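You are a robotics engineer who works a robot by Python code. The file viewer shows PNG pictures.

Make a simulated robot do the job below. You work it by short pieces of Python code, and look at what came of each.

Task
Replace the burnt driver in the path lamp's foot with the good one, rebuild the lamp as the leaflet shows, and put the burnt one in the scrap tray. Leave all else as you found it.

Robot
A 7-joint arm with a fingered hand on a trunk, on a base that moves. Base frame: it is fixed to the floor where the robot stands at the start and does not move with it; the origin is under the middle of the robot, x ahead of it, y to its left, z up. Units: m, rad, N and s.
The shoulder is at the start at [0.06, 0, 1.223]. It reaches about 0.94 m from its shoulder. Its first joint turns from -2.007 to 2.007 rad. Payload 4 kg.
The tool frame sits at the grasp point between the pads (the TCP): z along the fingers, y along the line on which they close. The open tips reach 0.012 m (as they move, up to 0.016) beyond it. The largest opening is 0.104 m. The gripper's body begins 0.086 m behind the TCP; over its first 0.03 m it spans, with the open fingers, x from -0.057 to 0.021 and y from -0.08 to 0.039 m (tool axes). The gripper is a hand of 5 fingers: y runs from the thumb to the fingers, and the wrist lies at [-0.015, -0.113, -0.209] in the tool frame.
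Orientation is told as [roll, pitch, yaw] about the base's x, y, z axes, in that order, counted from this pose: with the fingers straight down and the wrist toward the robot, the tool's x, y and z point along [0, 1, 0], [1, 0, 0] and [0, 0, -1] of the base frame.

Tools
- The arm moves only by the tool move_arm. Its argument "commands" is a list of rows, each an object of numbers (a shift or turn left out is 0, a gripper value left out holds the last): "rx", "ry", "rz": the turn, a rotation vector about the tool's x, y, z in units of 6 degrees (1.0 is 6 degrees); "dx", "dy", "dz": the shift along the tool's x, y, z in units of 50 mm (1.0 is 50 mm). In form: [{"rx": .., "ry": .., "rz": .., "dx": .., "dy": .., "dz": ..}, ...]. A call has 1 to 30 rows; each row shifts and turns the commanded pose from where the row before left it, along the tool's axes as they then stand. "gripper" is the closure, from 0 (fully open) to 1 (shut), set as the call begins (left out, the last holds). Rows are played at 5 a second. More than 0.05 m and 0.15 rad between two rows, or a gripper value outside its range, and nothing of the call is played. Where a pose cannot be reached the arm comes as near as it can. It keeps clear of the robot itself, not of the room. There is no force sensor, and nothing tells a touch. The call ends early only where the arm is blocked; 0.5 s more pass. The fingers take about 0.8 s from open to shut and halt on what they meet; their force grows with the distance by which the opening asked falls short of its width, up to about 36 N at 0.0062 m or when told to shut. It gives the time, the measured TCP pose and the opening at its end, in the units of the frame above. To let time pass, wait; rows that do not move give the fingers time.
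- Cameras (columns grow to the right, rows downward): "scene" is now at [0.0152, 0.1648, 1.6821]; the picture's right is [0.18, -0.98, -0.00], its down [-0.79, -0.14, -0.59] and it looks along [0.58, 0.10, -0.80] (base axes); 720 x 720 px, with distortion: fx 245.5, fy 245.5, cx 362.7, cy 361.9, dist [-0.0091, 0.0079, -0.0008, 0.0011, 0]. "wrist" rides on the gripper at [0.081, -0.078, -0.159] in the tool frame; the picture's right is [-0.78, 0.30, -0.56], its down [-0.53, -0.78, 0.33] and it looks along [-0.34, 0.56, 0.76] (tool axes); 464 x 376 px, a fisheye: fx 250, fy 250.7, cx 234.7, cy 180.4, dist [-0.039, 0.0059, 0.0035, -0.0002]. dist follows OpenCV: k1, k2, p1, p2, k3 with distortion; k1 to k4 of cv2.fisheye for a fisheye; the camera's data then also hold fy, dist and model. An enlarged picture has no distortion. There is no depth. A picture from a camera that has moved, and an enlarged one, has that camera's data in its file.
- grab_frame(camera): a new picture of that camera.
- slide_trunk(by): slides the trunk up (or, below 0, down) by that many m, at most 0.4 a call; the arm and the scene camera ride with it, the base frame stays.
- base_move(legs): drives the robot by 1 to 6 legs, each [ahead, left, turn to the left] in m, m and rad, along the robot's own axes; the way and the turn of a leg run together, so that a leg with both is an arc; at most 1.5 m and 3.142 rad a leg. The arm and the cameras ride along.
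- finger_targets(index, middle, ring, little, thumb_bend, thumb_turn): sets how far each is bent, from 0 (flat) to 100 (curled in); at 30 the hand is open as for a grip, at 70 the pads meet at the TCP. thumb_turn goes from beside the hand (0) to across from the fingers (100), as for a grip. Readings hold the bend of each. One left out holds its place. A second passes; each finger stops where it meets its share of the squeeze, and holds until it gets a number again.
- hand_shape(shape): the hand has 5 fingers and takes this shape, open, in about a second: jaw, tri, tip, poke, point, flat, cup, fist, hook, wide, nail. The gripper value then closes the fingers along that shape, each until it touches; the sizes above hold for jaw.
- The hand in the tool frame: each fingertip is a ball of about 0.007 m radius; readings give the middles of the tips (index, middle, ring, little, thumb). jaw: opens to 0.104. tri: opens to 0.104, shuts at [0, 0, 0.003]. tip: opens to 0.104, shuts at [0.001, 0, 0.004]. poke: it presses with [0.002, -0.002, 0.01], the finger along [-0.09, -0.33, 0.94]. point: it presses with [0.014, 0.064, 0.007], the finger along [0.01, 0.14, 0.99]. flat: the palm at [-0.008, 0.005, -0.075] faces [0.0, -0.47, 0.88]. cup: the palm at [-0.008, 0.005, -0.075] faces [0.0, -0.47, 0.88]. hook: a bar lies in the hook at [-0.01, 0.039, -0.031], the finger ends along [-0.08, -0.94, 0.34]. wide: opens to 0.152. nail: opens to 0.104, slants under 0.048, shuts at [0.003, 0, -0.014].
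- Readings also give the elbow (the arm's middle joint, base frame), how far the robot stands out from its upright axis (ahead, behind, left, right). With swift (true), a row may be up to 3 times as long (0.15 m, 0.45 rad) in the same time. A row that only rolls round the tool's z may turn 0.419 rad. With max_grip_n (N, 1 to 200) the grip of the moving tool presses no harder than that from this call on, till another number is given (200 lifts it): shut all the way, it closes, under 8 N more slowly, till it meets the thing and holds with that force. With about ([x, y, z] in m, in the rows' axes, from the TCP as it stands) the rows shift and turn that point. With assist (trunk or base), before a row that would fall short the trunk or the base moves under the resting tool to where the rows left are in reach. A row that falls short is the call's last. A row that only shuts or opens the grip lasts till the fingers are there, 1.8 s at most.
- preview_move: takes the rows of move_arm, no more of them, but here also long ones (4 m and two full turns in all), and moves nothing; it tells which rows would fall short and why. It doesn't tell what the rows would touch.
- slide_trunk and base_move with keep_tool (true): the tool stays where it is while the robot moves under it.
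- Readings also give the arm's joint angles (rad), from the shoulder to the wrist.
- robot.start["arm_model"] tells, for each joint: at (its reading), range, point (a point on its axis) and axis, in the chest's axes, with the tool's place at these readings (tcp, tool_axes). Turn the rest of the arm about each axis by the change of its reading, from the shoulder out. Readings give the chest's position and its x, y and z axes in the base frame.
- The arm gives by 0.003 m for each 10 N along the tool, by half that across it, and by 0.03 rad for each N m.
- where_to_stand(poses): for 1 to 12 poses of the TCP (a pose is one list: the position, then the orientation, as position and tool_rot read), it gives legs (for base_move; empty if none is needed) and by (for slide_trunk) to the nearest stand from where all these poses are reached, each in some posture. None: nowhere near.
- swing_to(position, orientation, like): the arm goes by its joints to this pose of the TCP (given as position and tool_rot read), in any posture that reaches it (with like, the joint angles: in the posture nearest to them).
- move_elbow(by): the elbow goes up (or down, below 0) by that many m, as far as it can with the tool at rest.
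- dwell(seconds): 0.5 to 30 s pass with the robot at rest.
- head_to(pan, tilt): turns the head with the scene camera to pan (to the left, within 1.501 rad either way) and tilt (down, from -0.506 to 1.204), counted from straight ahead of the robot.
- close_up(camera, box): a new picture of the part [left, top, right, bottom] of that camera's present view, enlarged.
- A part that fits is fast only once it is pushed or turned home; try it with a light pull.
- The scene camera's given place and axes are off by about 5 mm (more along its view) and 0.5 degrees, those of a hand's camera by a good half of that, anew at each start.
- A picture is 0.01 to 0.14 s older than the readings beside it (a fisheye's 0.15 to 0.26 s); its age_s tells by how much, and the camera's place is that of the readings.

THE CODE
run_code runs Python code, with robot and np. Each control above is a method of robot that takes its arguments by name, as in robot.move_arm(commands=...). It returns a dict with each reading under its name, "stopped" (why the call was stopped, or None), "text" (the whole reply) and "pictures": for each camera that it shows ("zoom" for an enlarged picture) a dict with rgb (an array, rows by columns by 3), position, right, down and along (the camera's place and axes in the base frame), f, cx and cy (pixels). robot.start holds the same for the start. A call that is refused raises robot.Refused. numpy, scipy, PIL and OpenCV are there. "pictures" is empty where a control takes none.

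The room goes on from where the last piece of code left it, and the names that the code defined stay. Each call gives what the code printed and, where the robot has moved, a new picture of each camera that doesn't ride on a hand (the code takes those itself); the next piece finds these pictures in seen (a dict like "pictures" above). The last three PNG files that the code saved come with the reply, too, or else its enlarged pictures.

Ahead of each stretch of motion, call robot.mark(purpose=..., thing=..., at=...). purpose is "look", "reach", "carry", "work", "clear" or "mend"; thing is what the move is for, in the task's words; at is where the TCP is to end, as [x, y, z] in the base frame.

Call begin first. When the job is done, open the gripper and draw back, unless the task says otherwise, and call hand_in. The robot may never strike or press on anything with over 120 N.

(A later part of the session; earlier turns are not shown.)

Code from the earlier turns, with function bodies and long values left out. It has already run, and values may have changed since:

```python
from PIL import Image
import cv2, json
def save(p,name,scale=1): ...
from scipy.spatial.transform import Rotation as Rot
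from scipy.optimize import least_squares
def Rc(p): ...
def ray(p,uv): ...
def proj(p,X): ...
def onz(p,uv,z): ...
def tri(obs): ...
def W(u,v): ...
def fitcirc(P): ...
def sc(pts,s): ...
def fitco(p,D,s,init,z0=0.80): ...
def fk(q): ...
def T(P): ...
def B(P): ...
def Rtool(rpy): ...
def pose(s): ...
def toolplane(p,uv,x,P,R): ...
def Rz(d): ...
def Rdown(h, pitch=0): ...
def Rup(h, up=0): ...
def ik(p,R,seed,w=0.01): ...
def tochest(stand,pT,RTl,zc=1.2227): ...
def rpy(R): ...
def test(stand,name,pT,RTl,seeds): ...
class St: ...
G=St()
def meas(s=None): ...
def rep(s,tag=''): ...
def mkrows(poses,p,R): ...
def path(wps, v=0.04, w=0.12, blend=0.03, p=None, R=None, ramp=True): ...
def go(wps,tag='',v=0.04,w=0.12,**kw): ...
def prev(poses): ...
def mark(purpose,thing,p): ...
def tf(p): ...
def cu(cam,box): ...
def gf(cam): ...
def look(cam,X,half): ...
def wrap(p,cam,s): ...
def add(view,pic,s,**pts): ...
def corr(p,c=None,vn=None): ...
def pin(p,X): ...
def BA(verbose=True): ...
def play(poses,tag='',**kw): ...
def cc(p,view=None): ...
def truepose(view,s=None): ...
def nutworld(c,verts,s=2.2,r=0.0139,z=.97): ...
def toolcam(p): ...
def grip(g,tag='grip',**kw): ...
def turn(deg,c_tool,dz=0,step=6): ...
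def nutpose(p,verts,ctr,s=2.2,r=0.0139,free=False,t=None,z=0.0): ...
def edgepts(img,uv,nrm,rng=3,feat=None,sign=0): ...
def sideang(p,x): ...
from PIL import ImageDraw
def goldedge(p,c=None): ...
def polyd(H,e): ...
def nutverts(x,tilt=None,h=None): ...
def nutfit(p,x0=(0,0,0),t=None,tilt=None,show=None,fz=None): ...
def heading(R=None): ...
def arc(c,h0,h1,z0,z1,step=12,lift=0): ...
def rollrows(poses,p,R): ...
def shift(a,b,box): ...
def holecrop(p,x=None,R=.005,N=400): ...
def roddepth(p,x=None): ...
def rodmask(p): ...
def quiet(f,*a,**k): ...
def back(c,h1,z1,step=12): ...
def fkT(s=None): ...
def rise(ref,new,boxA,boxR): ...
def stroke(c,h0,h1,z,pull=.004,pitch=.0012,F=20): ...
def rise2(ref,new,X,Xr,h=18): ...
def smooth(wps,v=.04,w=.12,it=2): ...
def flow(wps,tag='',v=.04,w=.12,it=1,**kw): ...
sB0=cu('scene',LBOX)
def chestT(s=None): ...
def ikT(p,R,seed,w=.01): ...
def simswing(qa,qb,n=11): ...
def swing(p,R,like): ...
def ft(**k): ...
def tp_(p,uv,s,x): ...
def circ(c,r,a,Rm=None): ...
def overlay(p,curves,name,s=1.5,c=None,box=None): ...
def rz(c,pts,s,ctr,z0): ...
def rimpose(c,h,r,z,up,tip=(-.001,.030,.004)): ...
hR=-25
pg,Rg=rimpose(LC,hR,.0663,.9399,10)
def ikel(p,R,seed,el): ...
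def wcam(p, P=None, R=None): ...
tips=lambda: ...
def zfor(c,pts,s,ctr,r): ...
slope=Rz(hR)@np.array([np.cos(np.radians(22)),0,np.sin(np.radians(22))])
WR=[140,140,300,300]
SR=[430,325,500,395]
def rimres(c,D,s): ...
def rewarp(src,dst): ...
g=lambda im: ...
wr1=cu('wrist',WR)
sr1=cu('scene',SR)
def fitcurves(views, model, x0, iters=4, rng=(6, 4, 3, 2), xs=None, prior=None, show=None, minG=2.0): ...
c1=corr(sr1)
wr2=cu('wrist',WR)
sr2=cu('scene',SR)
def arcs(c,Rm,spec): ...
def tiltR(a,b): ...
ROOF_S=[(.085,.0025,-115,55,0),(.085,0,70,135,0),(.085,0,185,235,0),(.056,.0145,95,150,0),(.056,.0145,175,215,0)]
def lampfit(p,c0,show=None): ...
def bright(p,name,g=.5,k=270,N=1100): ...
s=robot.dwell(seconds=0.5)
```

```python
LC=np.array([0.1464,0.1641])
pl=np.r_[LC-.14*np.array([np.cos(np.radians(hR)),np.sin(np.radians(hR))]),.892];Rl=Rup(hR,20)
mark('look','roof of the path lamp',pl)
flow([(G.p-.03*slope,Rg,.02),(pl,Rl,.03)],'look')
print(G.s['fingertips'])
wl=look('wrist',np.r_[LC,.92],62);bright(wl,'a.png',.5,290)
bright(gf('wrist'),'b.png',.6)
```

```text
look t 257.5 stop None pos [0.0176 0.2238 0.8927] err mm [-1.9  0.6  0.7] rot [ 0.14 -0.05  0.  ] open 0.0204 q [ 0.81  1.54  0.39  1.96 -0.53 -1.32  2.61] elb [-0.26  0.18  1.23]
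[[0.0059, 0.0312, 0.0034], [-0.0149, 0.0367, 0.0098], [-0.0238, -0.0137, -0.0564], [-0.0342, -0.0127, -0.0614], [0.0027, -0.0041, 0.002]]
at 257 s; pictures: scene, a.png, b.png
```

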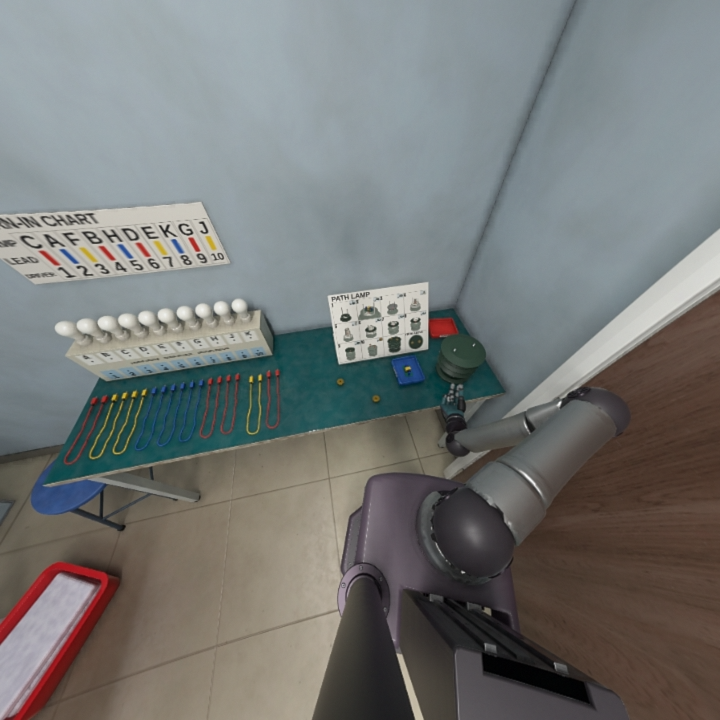

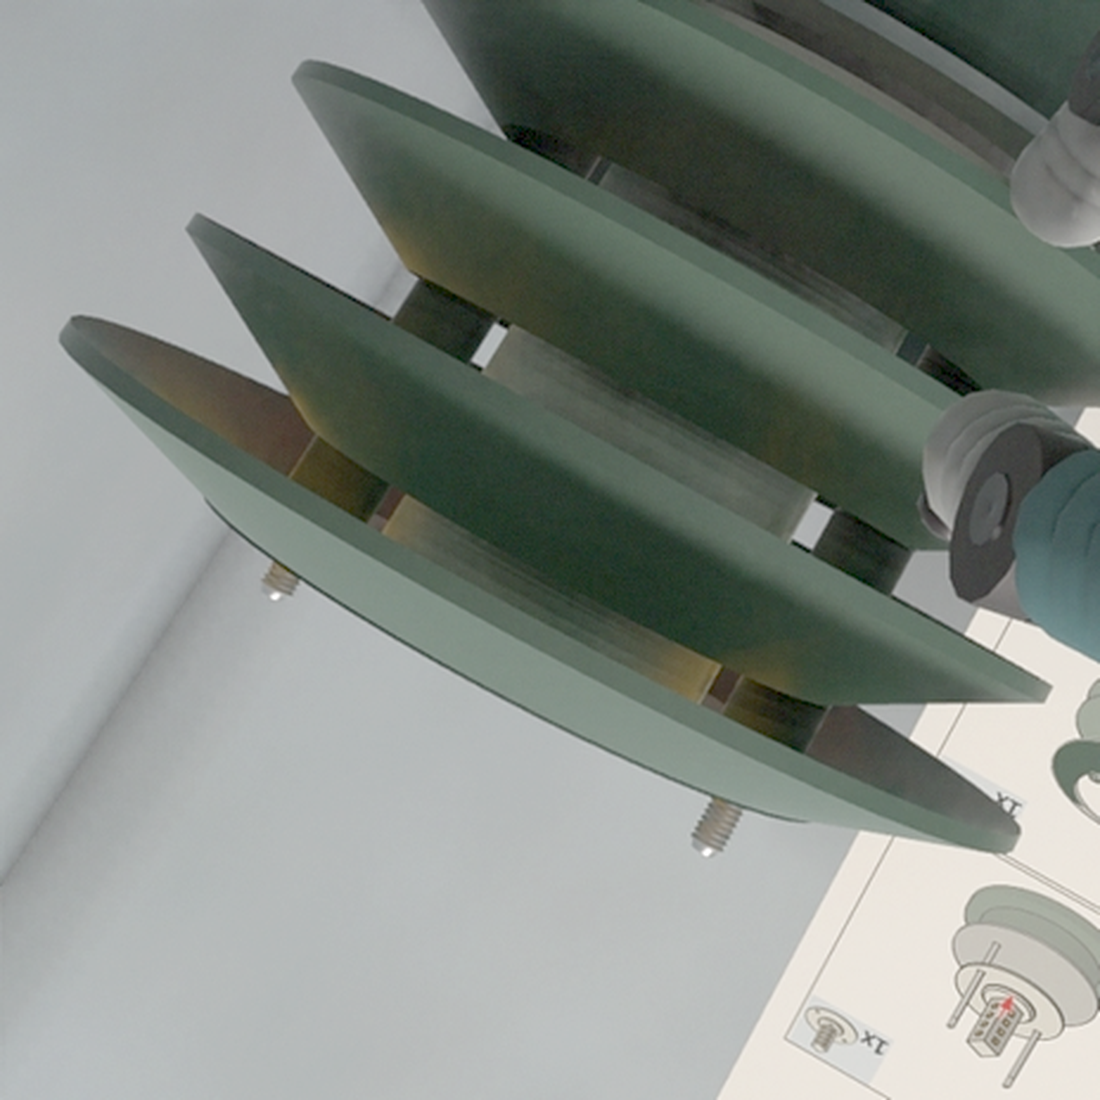

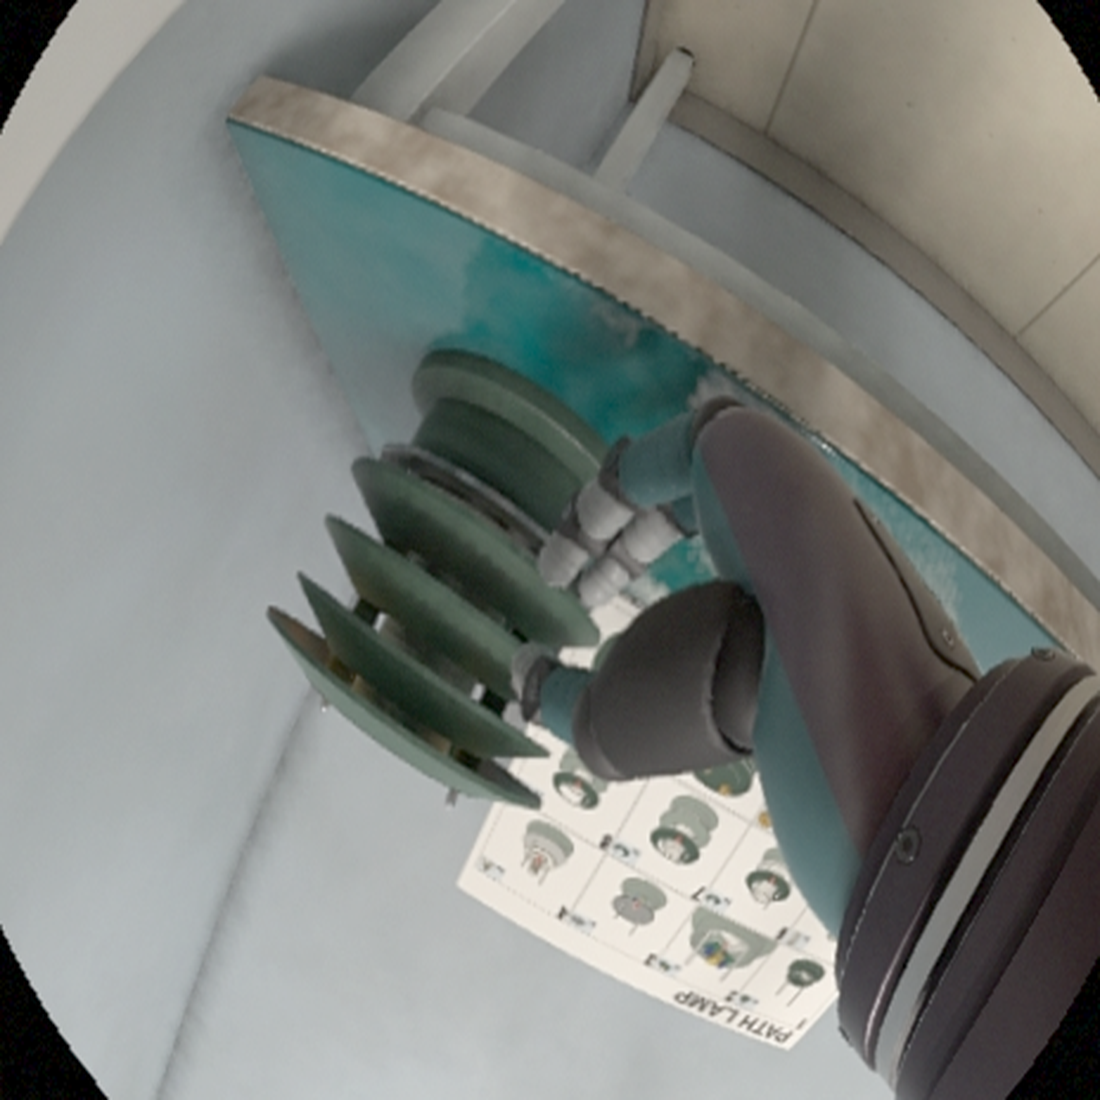

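```python
def rectify(c,img,O,ex,ey,xr,yr,ppm=6.5,grid=.01,g=.5,k=290):
    xs=np.arange(xr[0],xr[1],.001/ppm);ys=np.arange(yr[1],yr[0],-.001/ppm);X,Y=np.meshgrid(xs,ys)
    P=np.array(O)+X.reshape(-1,1)*np.array(ex)+Y.reshape(-1,1)*np.array(ey);cc_=(P-c['position'])@Rc(c)
    u=np.c_[c['f']*cc_[:,0]/cc_[:,2]+c['cx'],c['f']*cc_[:,1]/cc_[:,2]+c['cy']].astype(np.float32)
    im=cv2.remap(img,u[:,0].reshape(X.shape),u[:,1].reshape(X.shape),cv2.INTER_CUBIC);im=Image.fromarray(np.clip((im/255.)**g*k,0,255).astype(np.uint8));d=ImageDraw.Draw(im)
    if grid:
        for v in np.arange(np.ceil(xr[0]/grid),xr[1]/grid):
            x=(v*grid-xr[0])*ppm*1e3
            for y in range(0,im.height,6):d.point((x,y),fill='yellow')
            d.text((x+2,2),'%d'%round(v*grid*1e3),fill='red')
        for v in np.arange(np.ceil(yr[0]/grid),yr[1]/grid):
            y=(yr[1]-v*grid)*ppm*1e3
            for x in range(0,im.width,6):d.point((x,y),fill='yellow')
            d.text((2,y+2),'%d'%round(v*grid*1e3),fill='red')
    return im
cl=wcam(wl);v=LC-cl['position'][:2];v/=np.linalg.norm(v);ex=np.array([v[1],-v[0],0]);print(cl['position'],v)
rectify(cl,wl['rgb'],np.r_[LC,0],ex,[0,0,1],(-.1,.1),(.85,.98)).save('a.png')
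w2_=look('wrist',np.r_[LC,.85],62);rectify(wcam(w2_),w2_['rgb'],np.r_[LC,0],ex,[0,0,1],(-.1,.1),(.77,.90)).save('b.png')
w3_=look('wrist',np.r_[LC+ex[:2]*.055,.935],30);rectify(wcam(w3_),w3_['rgb'],np.r_[LC,0],ex,[0,0,1],(.0,.1),(.90,.97),ppm=12,grid=.005).save('c.png')
```

```text
[-0.1755  0.2245  0.9109] [ 0.9829 -0.1844]
at 257 s; pictures: a.png, b.png, c.png
```

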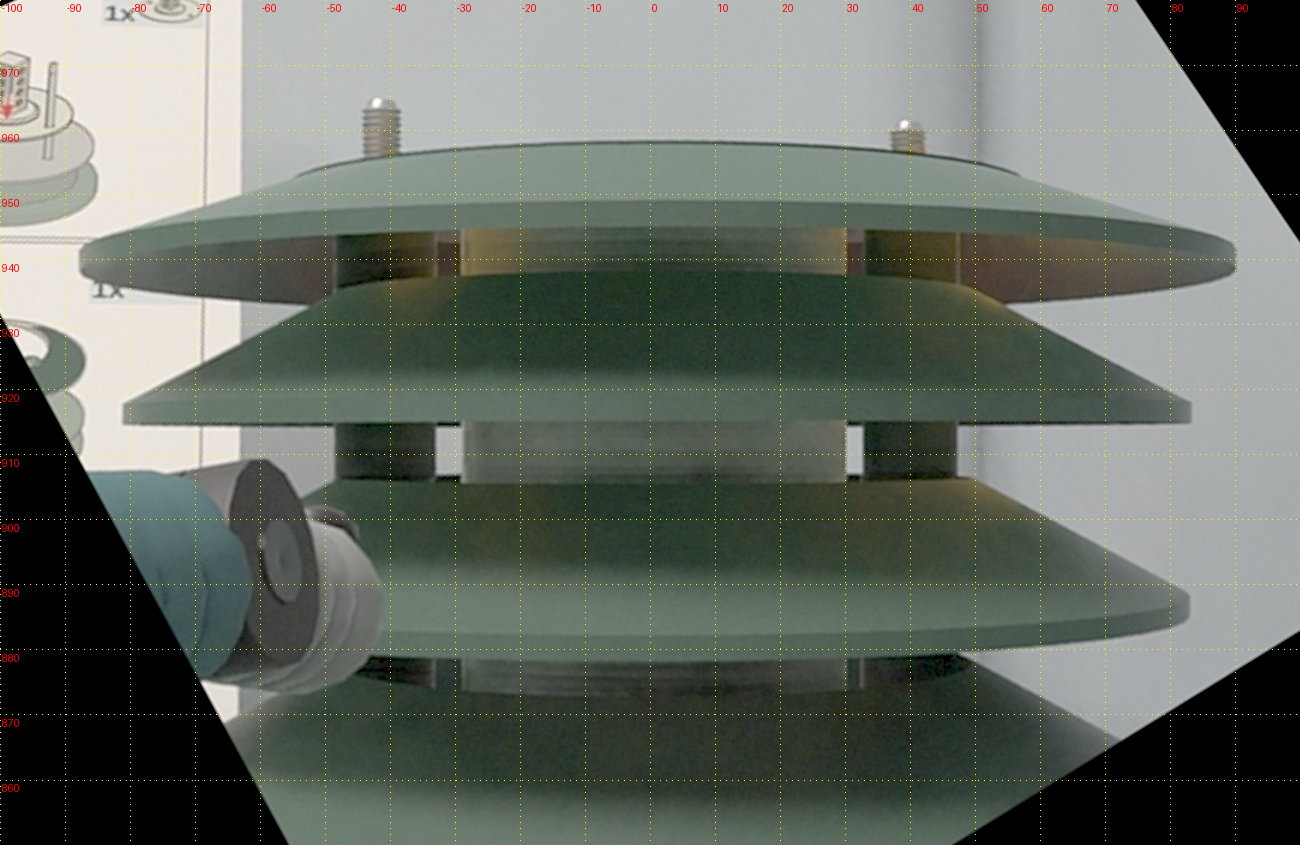

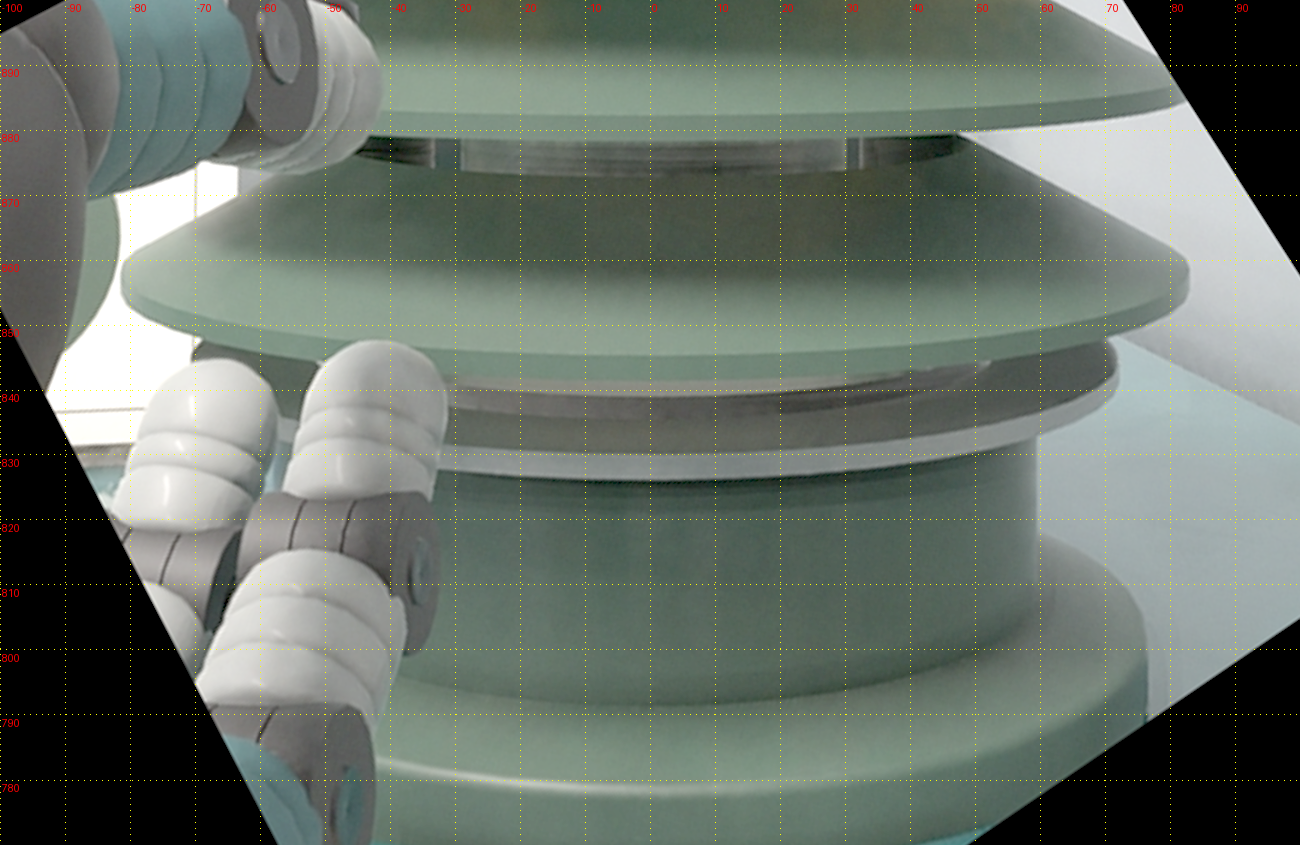

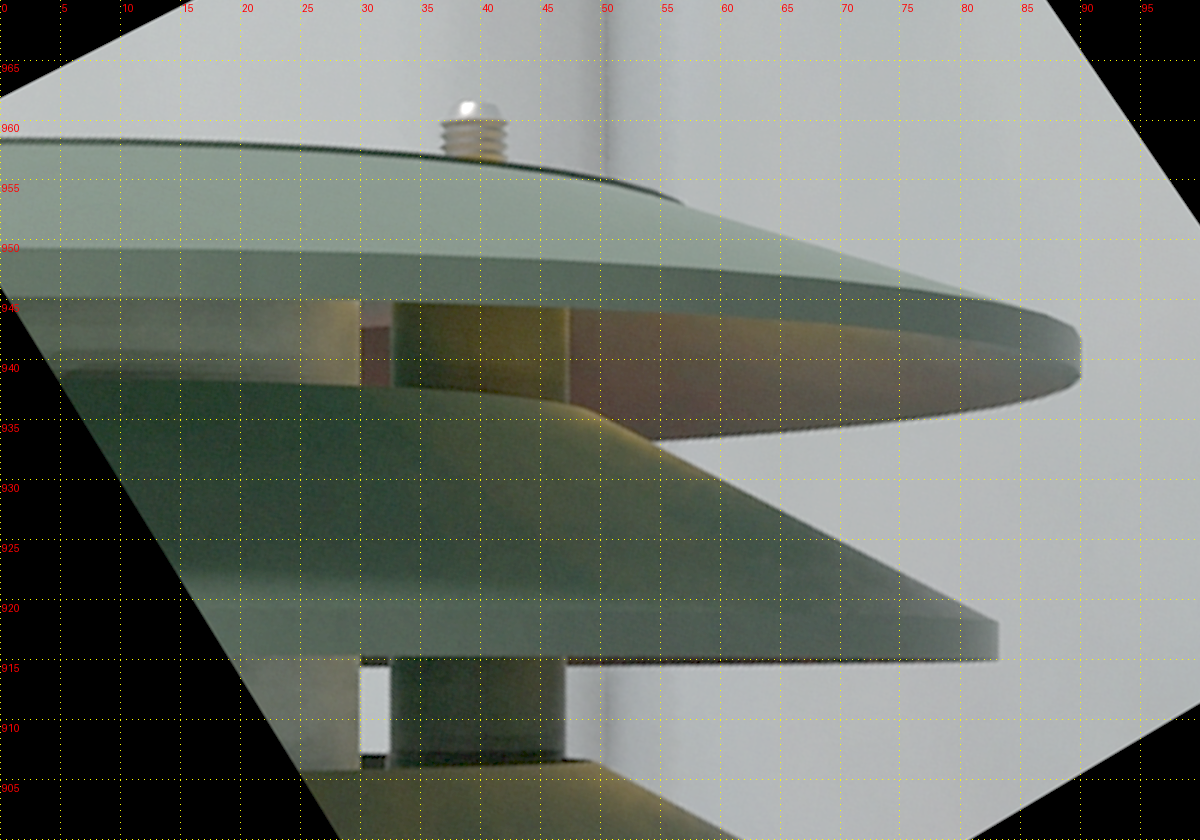

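```python
LC=np.array([0.1458,0.1638])
mark('reach','roof of the path lamp',[.075,.195,.96])
ft(index=56,middle=96,thumb_bend=72)
tipI=np.array(G.s['fingertips'][0])
slope=Rz(hR)@np.array([np.cos(np.radians(26)),0,np.sin(np.radians(26))])
pg,Rg=rimpose(LC,hR,.068,.9369,7,tip=tipI+[.0004,0,0]);print(pg)
flow([(pg-.045*slope+[0,0,.003],Rg,.025),(pg-.026*slope,Rg,.01)],'near');print(G.s['fingertips'],fkT()[0]-G.p)
def rimz(p,show=None,cam=None):
    c=cam or wcam(p);h=np.radians(hR+180)
    mk=lambda u:u[:,0]<proj(c,tips()[0])[0]-32
    def model(x,k):
        a=np.radians(np.arange(160,235,1.5));c0=np.r_[LC+x[3]*np.array([np.cos(h),np.sin(h)]),0]
        return [(circ(c0+[0,0,x[0]],.085,a),0),(circ(c0+[0,0,x[1]],.080,a),0),(circ(c0+[0,0,x[2]],.080,a),0)]
    return fitcurves([(p,c,mk)],model,[.9389,.9158,.8868,0],rng=(7,4,3,2),prior=lambda x:[x[3]*2e3],show=[show],minG=3)
wr=cu('wrist',WR);print(rimz(wr,'a.png'))
```

```text
[55.0, 76.0, 96.0, 96.0, 72.0, 100.0] [[0.0058, 0.0261, 0.0043], [-0.0096, -0.0055, -0.0071], [-0.0238, -0.0137, -0.0564], [-0.0342, -0.0127, -0.0614], [0.0027, -0.0041, 0.002]] 0.0155 None
[0.08   0.2013 0.9623]
near t 260.8 stop None pos [0.0572 0.2113 0.9506] err mm [-1.6  0.1 -0.3] rot [-0.07  0.18  0.15] open 0.015 q [ 0.76  1.2   0.51  2.06 -0.19 -0.94  2.59] elb [-0.25  0.21  1.35]
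[[0.0058, 0.0261, 0.0043], [-0.0104, -0.0187, -0.0328], [-0.0238, -0.0137, -0.0564], [-0.0342, -0.0127, -0.0614], [0.0038, -0.0039, 0.0018]] [-0.0021  0.0008  0.001 ]
fit n 110 med 0.21
[ 0.9378  0.9167  0.8889 -0.0001]
at 261 s; pictures: scene, a.png
```

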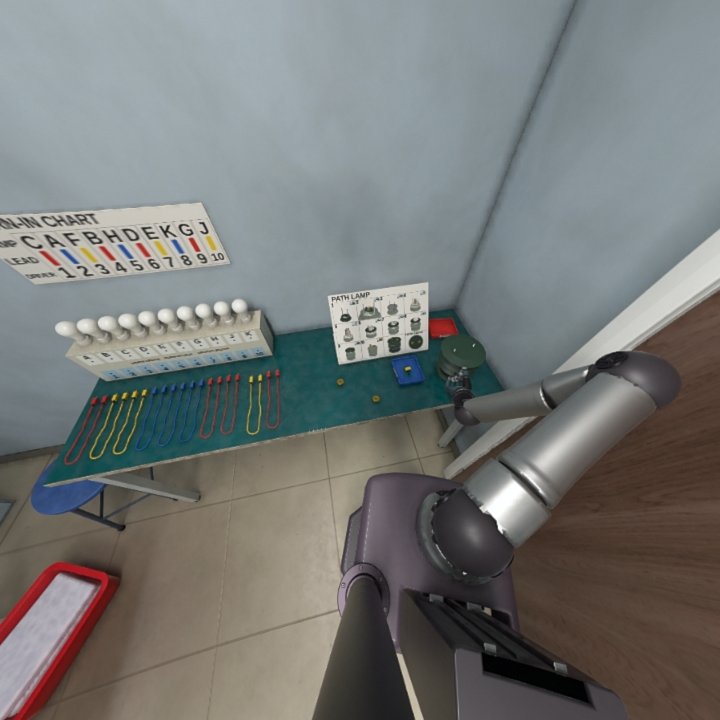

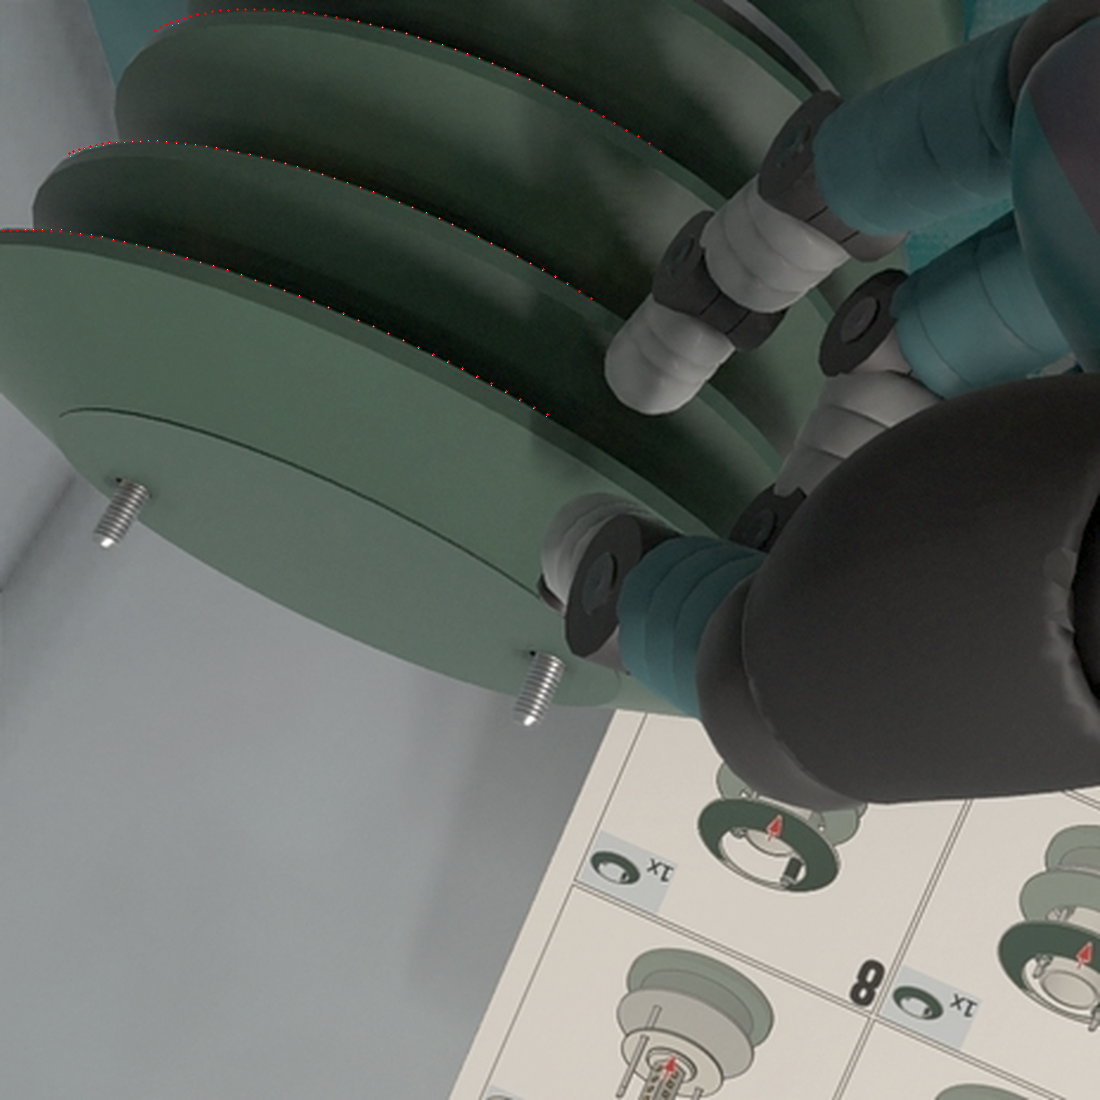

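```python
pg=pg+[0,0,.0008]
base=None;sref=cu('scene',SR)
for d in (.013,.006,0):
    go([(pg-d*slope,Rg,.005)],'in');e=fkT()[0]-G.p;print('   fk dev',np.round(e*1e3,1),'along',round(e@slope*1e3,1),G.s['fingertips'][0])
    if e@slope<-.0035:break
wr=cu('wrist',WR);print(rimz(wr,'a.png'));sr=cu('scene',SR);lampfit(sref,LC);lampfit(sr,LC,'b.png')
```

```text
in t 262.3 stop None pos [0.0686 0.206  0.957 ] err mm [-0.9 -0.3 -0.4] rot [-0.11  0.08  0.03] open 0.0152 q [ 0.75  1.18  0.52  2.03 -0.17 -0.91  2.59] elb [-0.26  0.21  1.36]
   fk dev [-1.5  0.4  0.1] along -1.4 [0.0058, 0.0261, 0.0043]
in t 263.2 stop None pos [0.0748 0.2051 0.9607] err mm [-0.4  1.5  0.2] rot [-0.16 -0.02 -0.02] open 0.0152 q [ 0.75  1.17  0.52  2.02 -0.16 -0.89  2.58] elb [-0.25  0.21  1.36]
   fk dev [-1.5  0.8  0.5] along -1.3 [0.0058, 0.0261, 0.0043]
in t 264.2 stop None pos [0.0791 0.2009 0.963 ] err mm [-1.  -0.4 -0.1] rot [-0.01  0.22 -0.02] open 0.0152 q [ 0.74  1.17  0.53  2.   -0.14 -0.87  2.58] elb [-0.25  0.22  1.36]
   fk dev [-0.9  0.6  0.8] along -0.6 [0.0058, 0.0261, 0.0043]
fit n 73 med 0.2
[ 0.9386  0.9147  0.8856 -0.0041]
fit n 178 med 0.31
fit n 86 med 0.48
roof [0.1435 0.1656 0.9431] [-0.2753 -0.5324] louvres [0.1468 0.1633]
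fit n 186 med 0.31
fit n 81 med 0.55
roof [0.1438 0.1657 0.9432] [-0.4394  1.2871] louvres [0.147  0.1633]
at 264 s; pictures: scene, a.png, b.png
```

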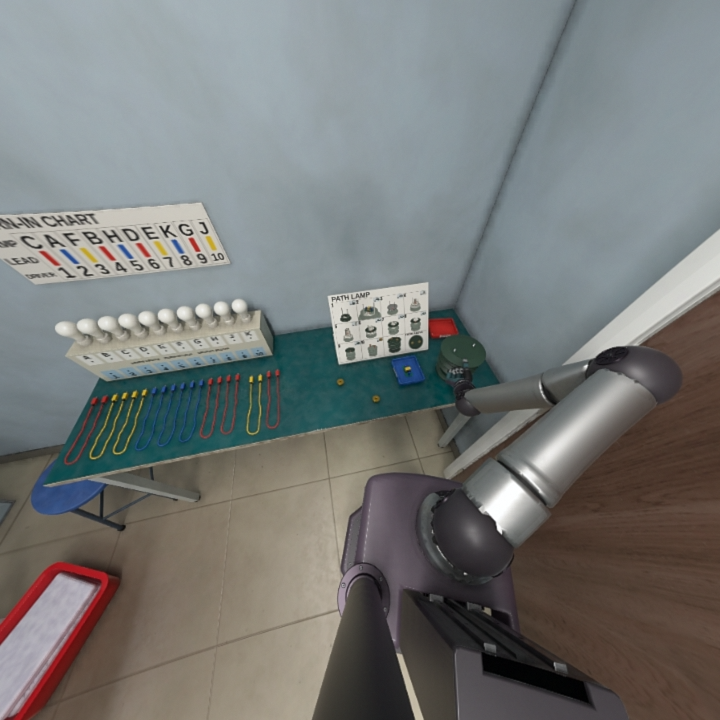

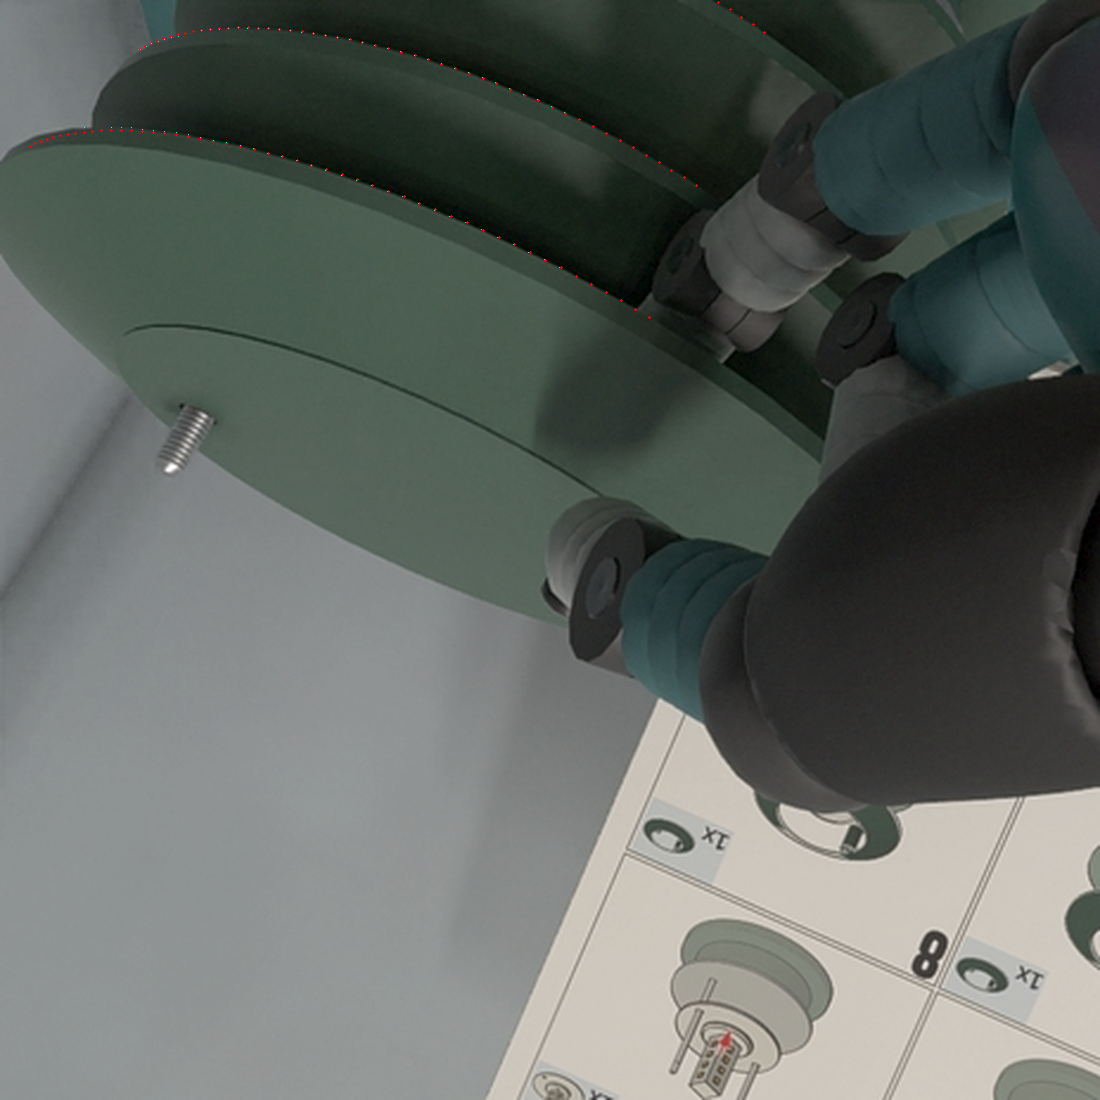

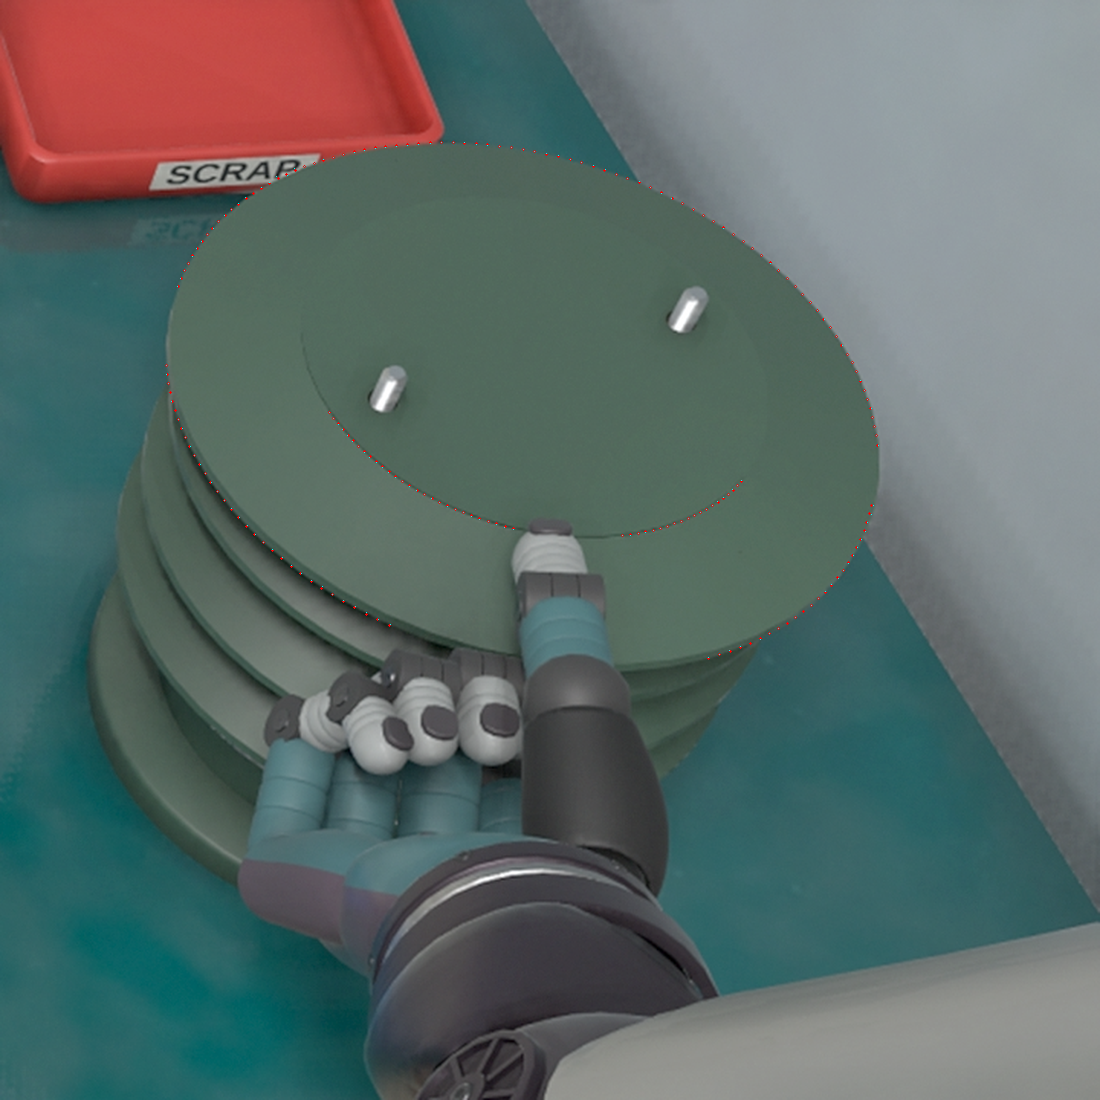

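```python
s=robot.move_arm(commands=[{}],max_grip_n=30)
ft(thumb_bend=88);rep(G.s);print(fkT()[0]-G.p)
wr=cu('wrist',WR);bright(wr,'a.png',.7);sr=cu('scene',SR);lampfit(sr,LC,'b.png')
```

```text
[51.0, 96.0, 96.0, 96.0, 92.0, 94.0] [[0.0071, 0.0306, 0.0039], [-0.01, -0.0104, -0.0502], [-0.0238, -0.0137, -0.0564], [-0.0342, -0.0127, -0.0614], [0.0082, 0.0228, -0.0163]] 0.0066 None
 t 265.6 stop None pos [0.0809 0.203  0.9636] err mm [0.9 1.7 0.5] rot [0.03 0.2  0.04] open 0.0066 q [ 0.74  1.16  0.53  2.   -0.14 -0.87  2.58] elb [-0.25  0.22  1.36]
[-0.0004  0.0006  0.0017]
fit n 169 med 0.26
fit n 83 med 0.51
roof [0.1441 0.1657 0.9438] [-0.0964 -6.4059] louvres [0.1461 0.1639]
at 266 s; pictures: scene, a.png, b.png
```

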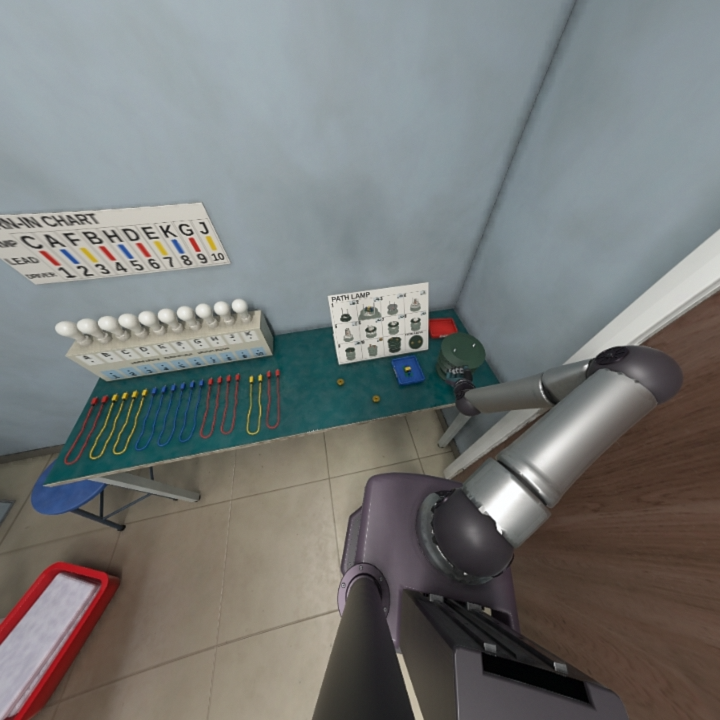

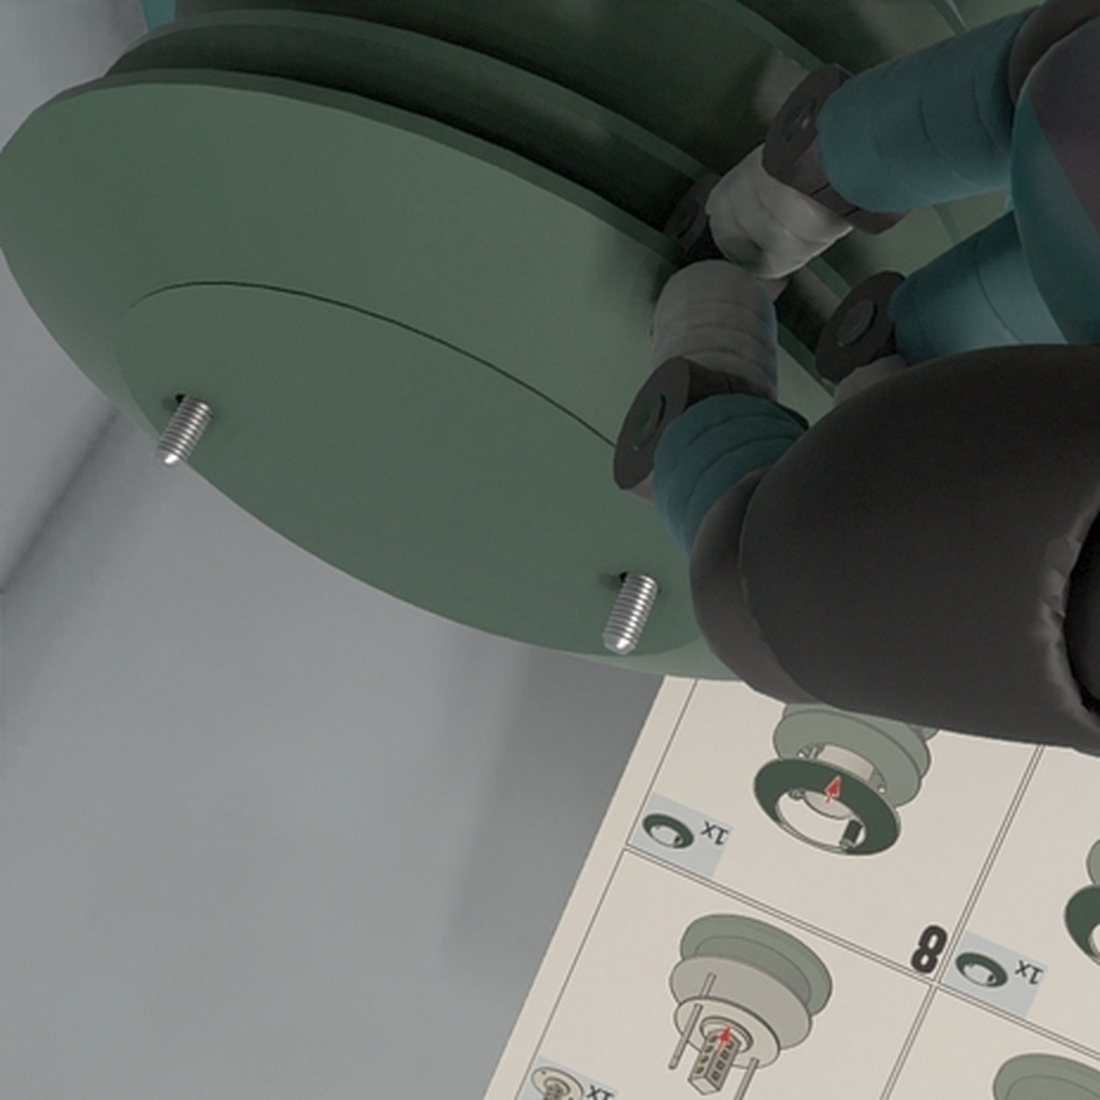

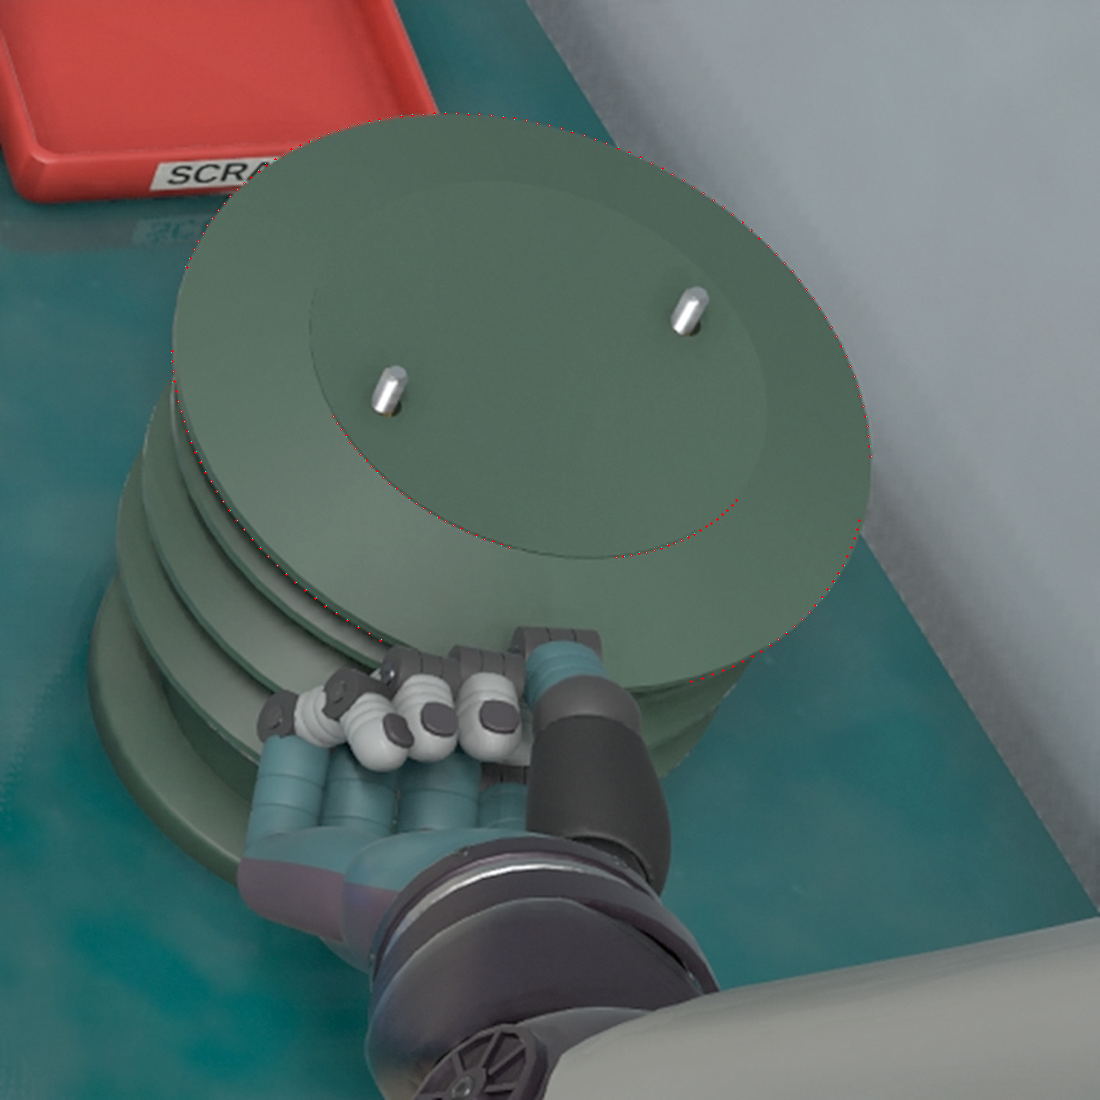

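```python
ft(thumb_bend=81,thumb_turn=100)
ft(index=64);rep(G.s);print(fkT()[0]-G.p)
wr=cu('wrist',WR);bright(wr,'a.png',.7);sr=cu('scene',SR);lampfit(sr,LC,'b.png');bright(cu('wrist',[215,160,285,230]),'c.png',.55)
```

```text
[51.0, 96.0, 96.0, 96.0, 75.0, 100.0] [[0.0071, 0.0306, 0.0039], [-0.01, -0.0104, -0.0502], [-0.0247, -0.0141, -0.0557], [-0.035, -0.0135, -0.0611], [-0.007, 0.0022, -0.0018]] 0.0183 None
[63.0, 96.0, 96.0, 96.0, 71.0, 100.0] [[0.0055, 0.0151, 0.005], [-0.0097, -0.0082, -0.05], [-0.0247, -0.0141, -0.0557], [-0.035, -0.0135, -0.0611], [-0.0066, 0.0019, -0.0006]] 0.0044 None
 t 268.4 stop None pos [0.0811 0.2003 0.9616] err mm [ 1.1 -1.  -1.5] rot [-0.01  0.09  0.1 ] open 0.0044 q [ 0.74  1.17  0.53  2.   -0.15 -0.87  2.58] elb [-0.25  0.22  1.36]
[-0.0003  0.0001  0.0004]
fit n 188 med 0.31
fit n 83 med 0.51
roof [0.1429 0.1661 0.9444] [-0.0575  6.1054] louvres [0.1461 0.1636]
at 268 s; pictures: scene, a.png, b.png, c.png
```

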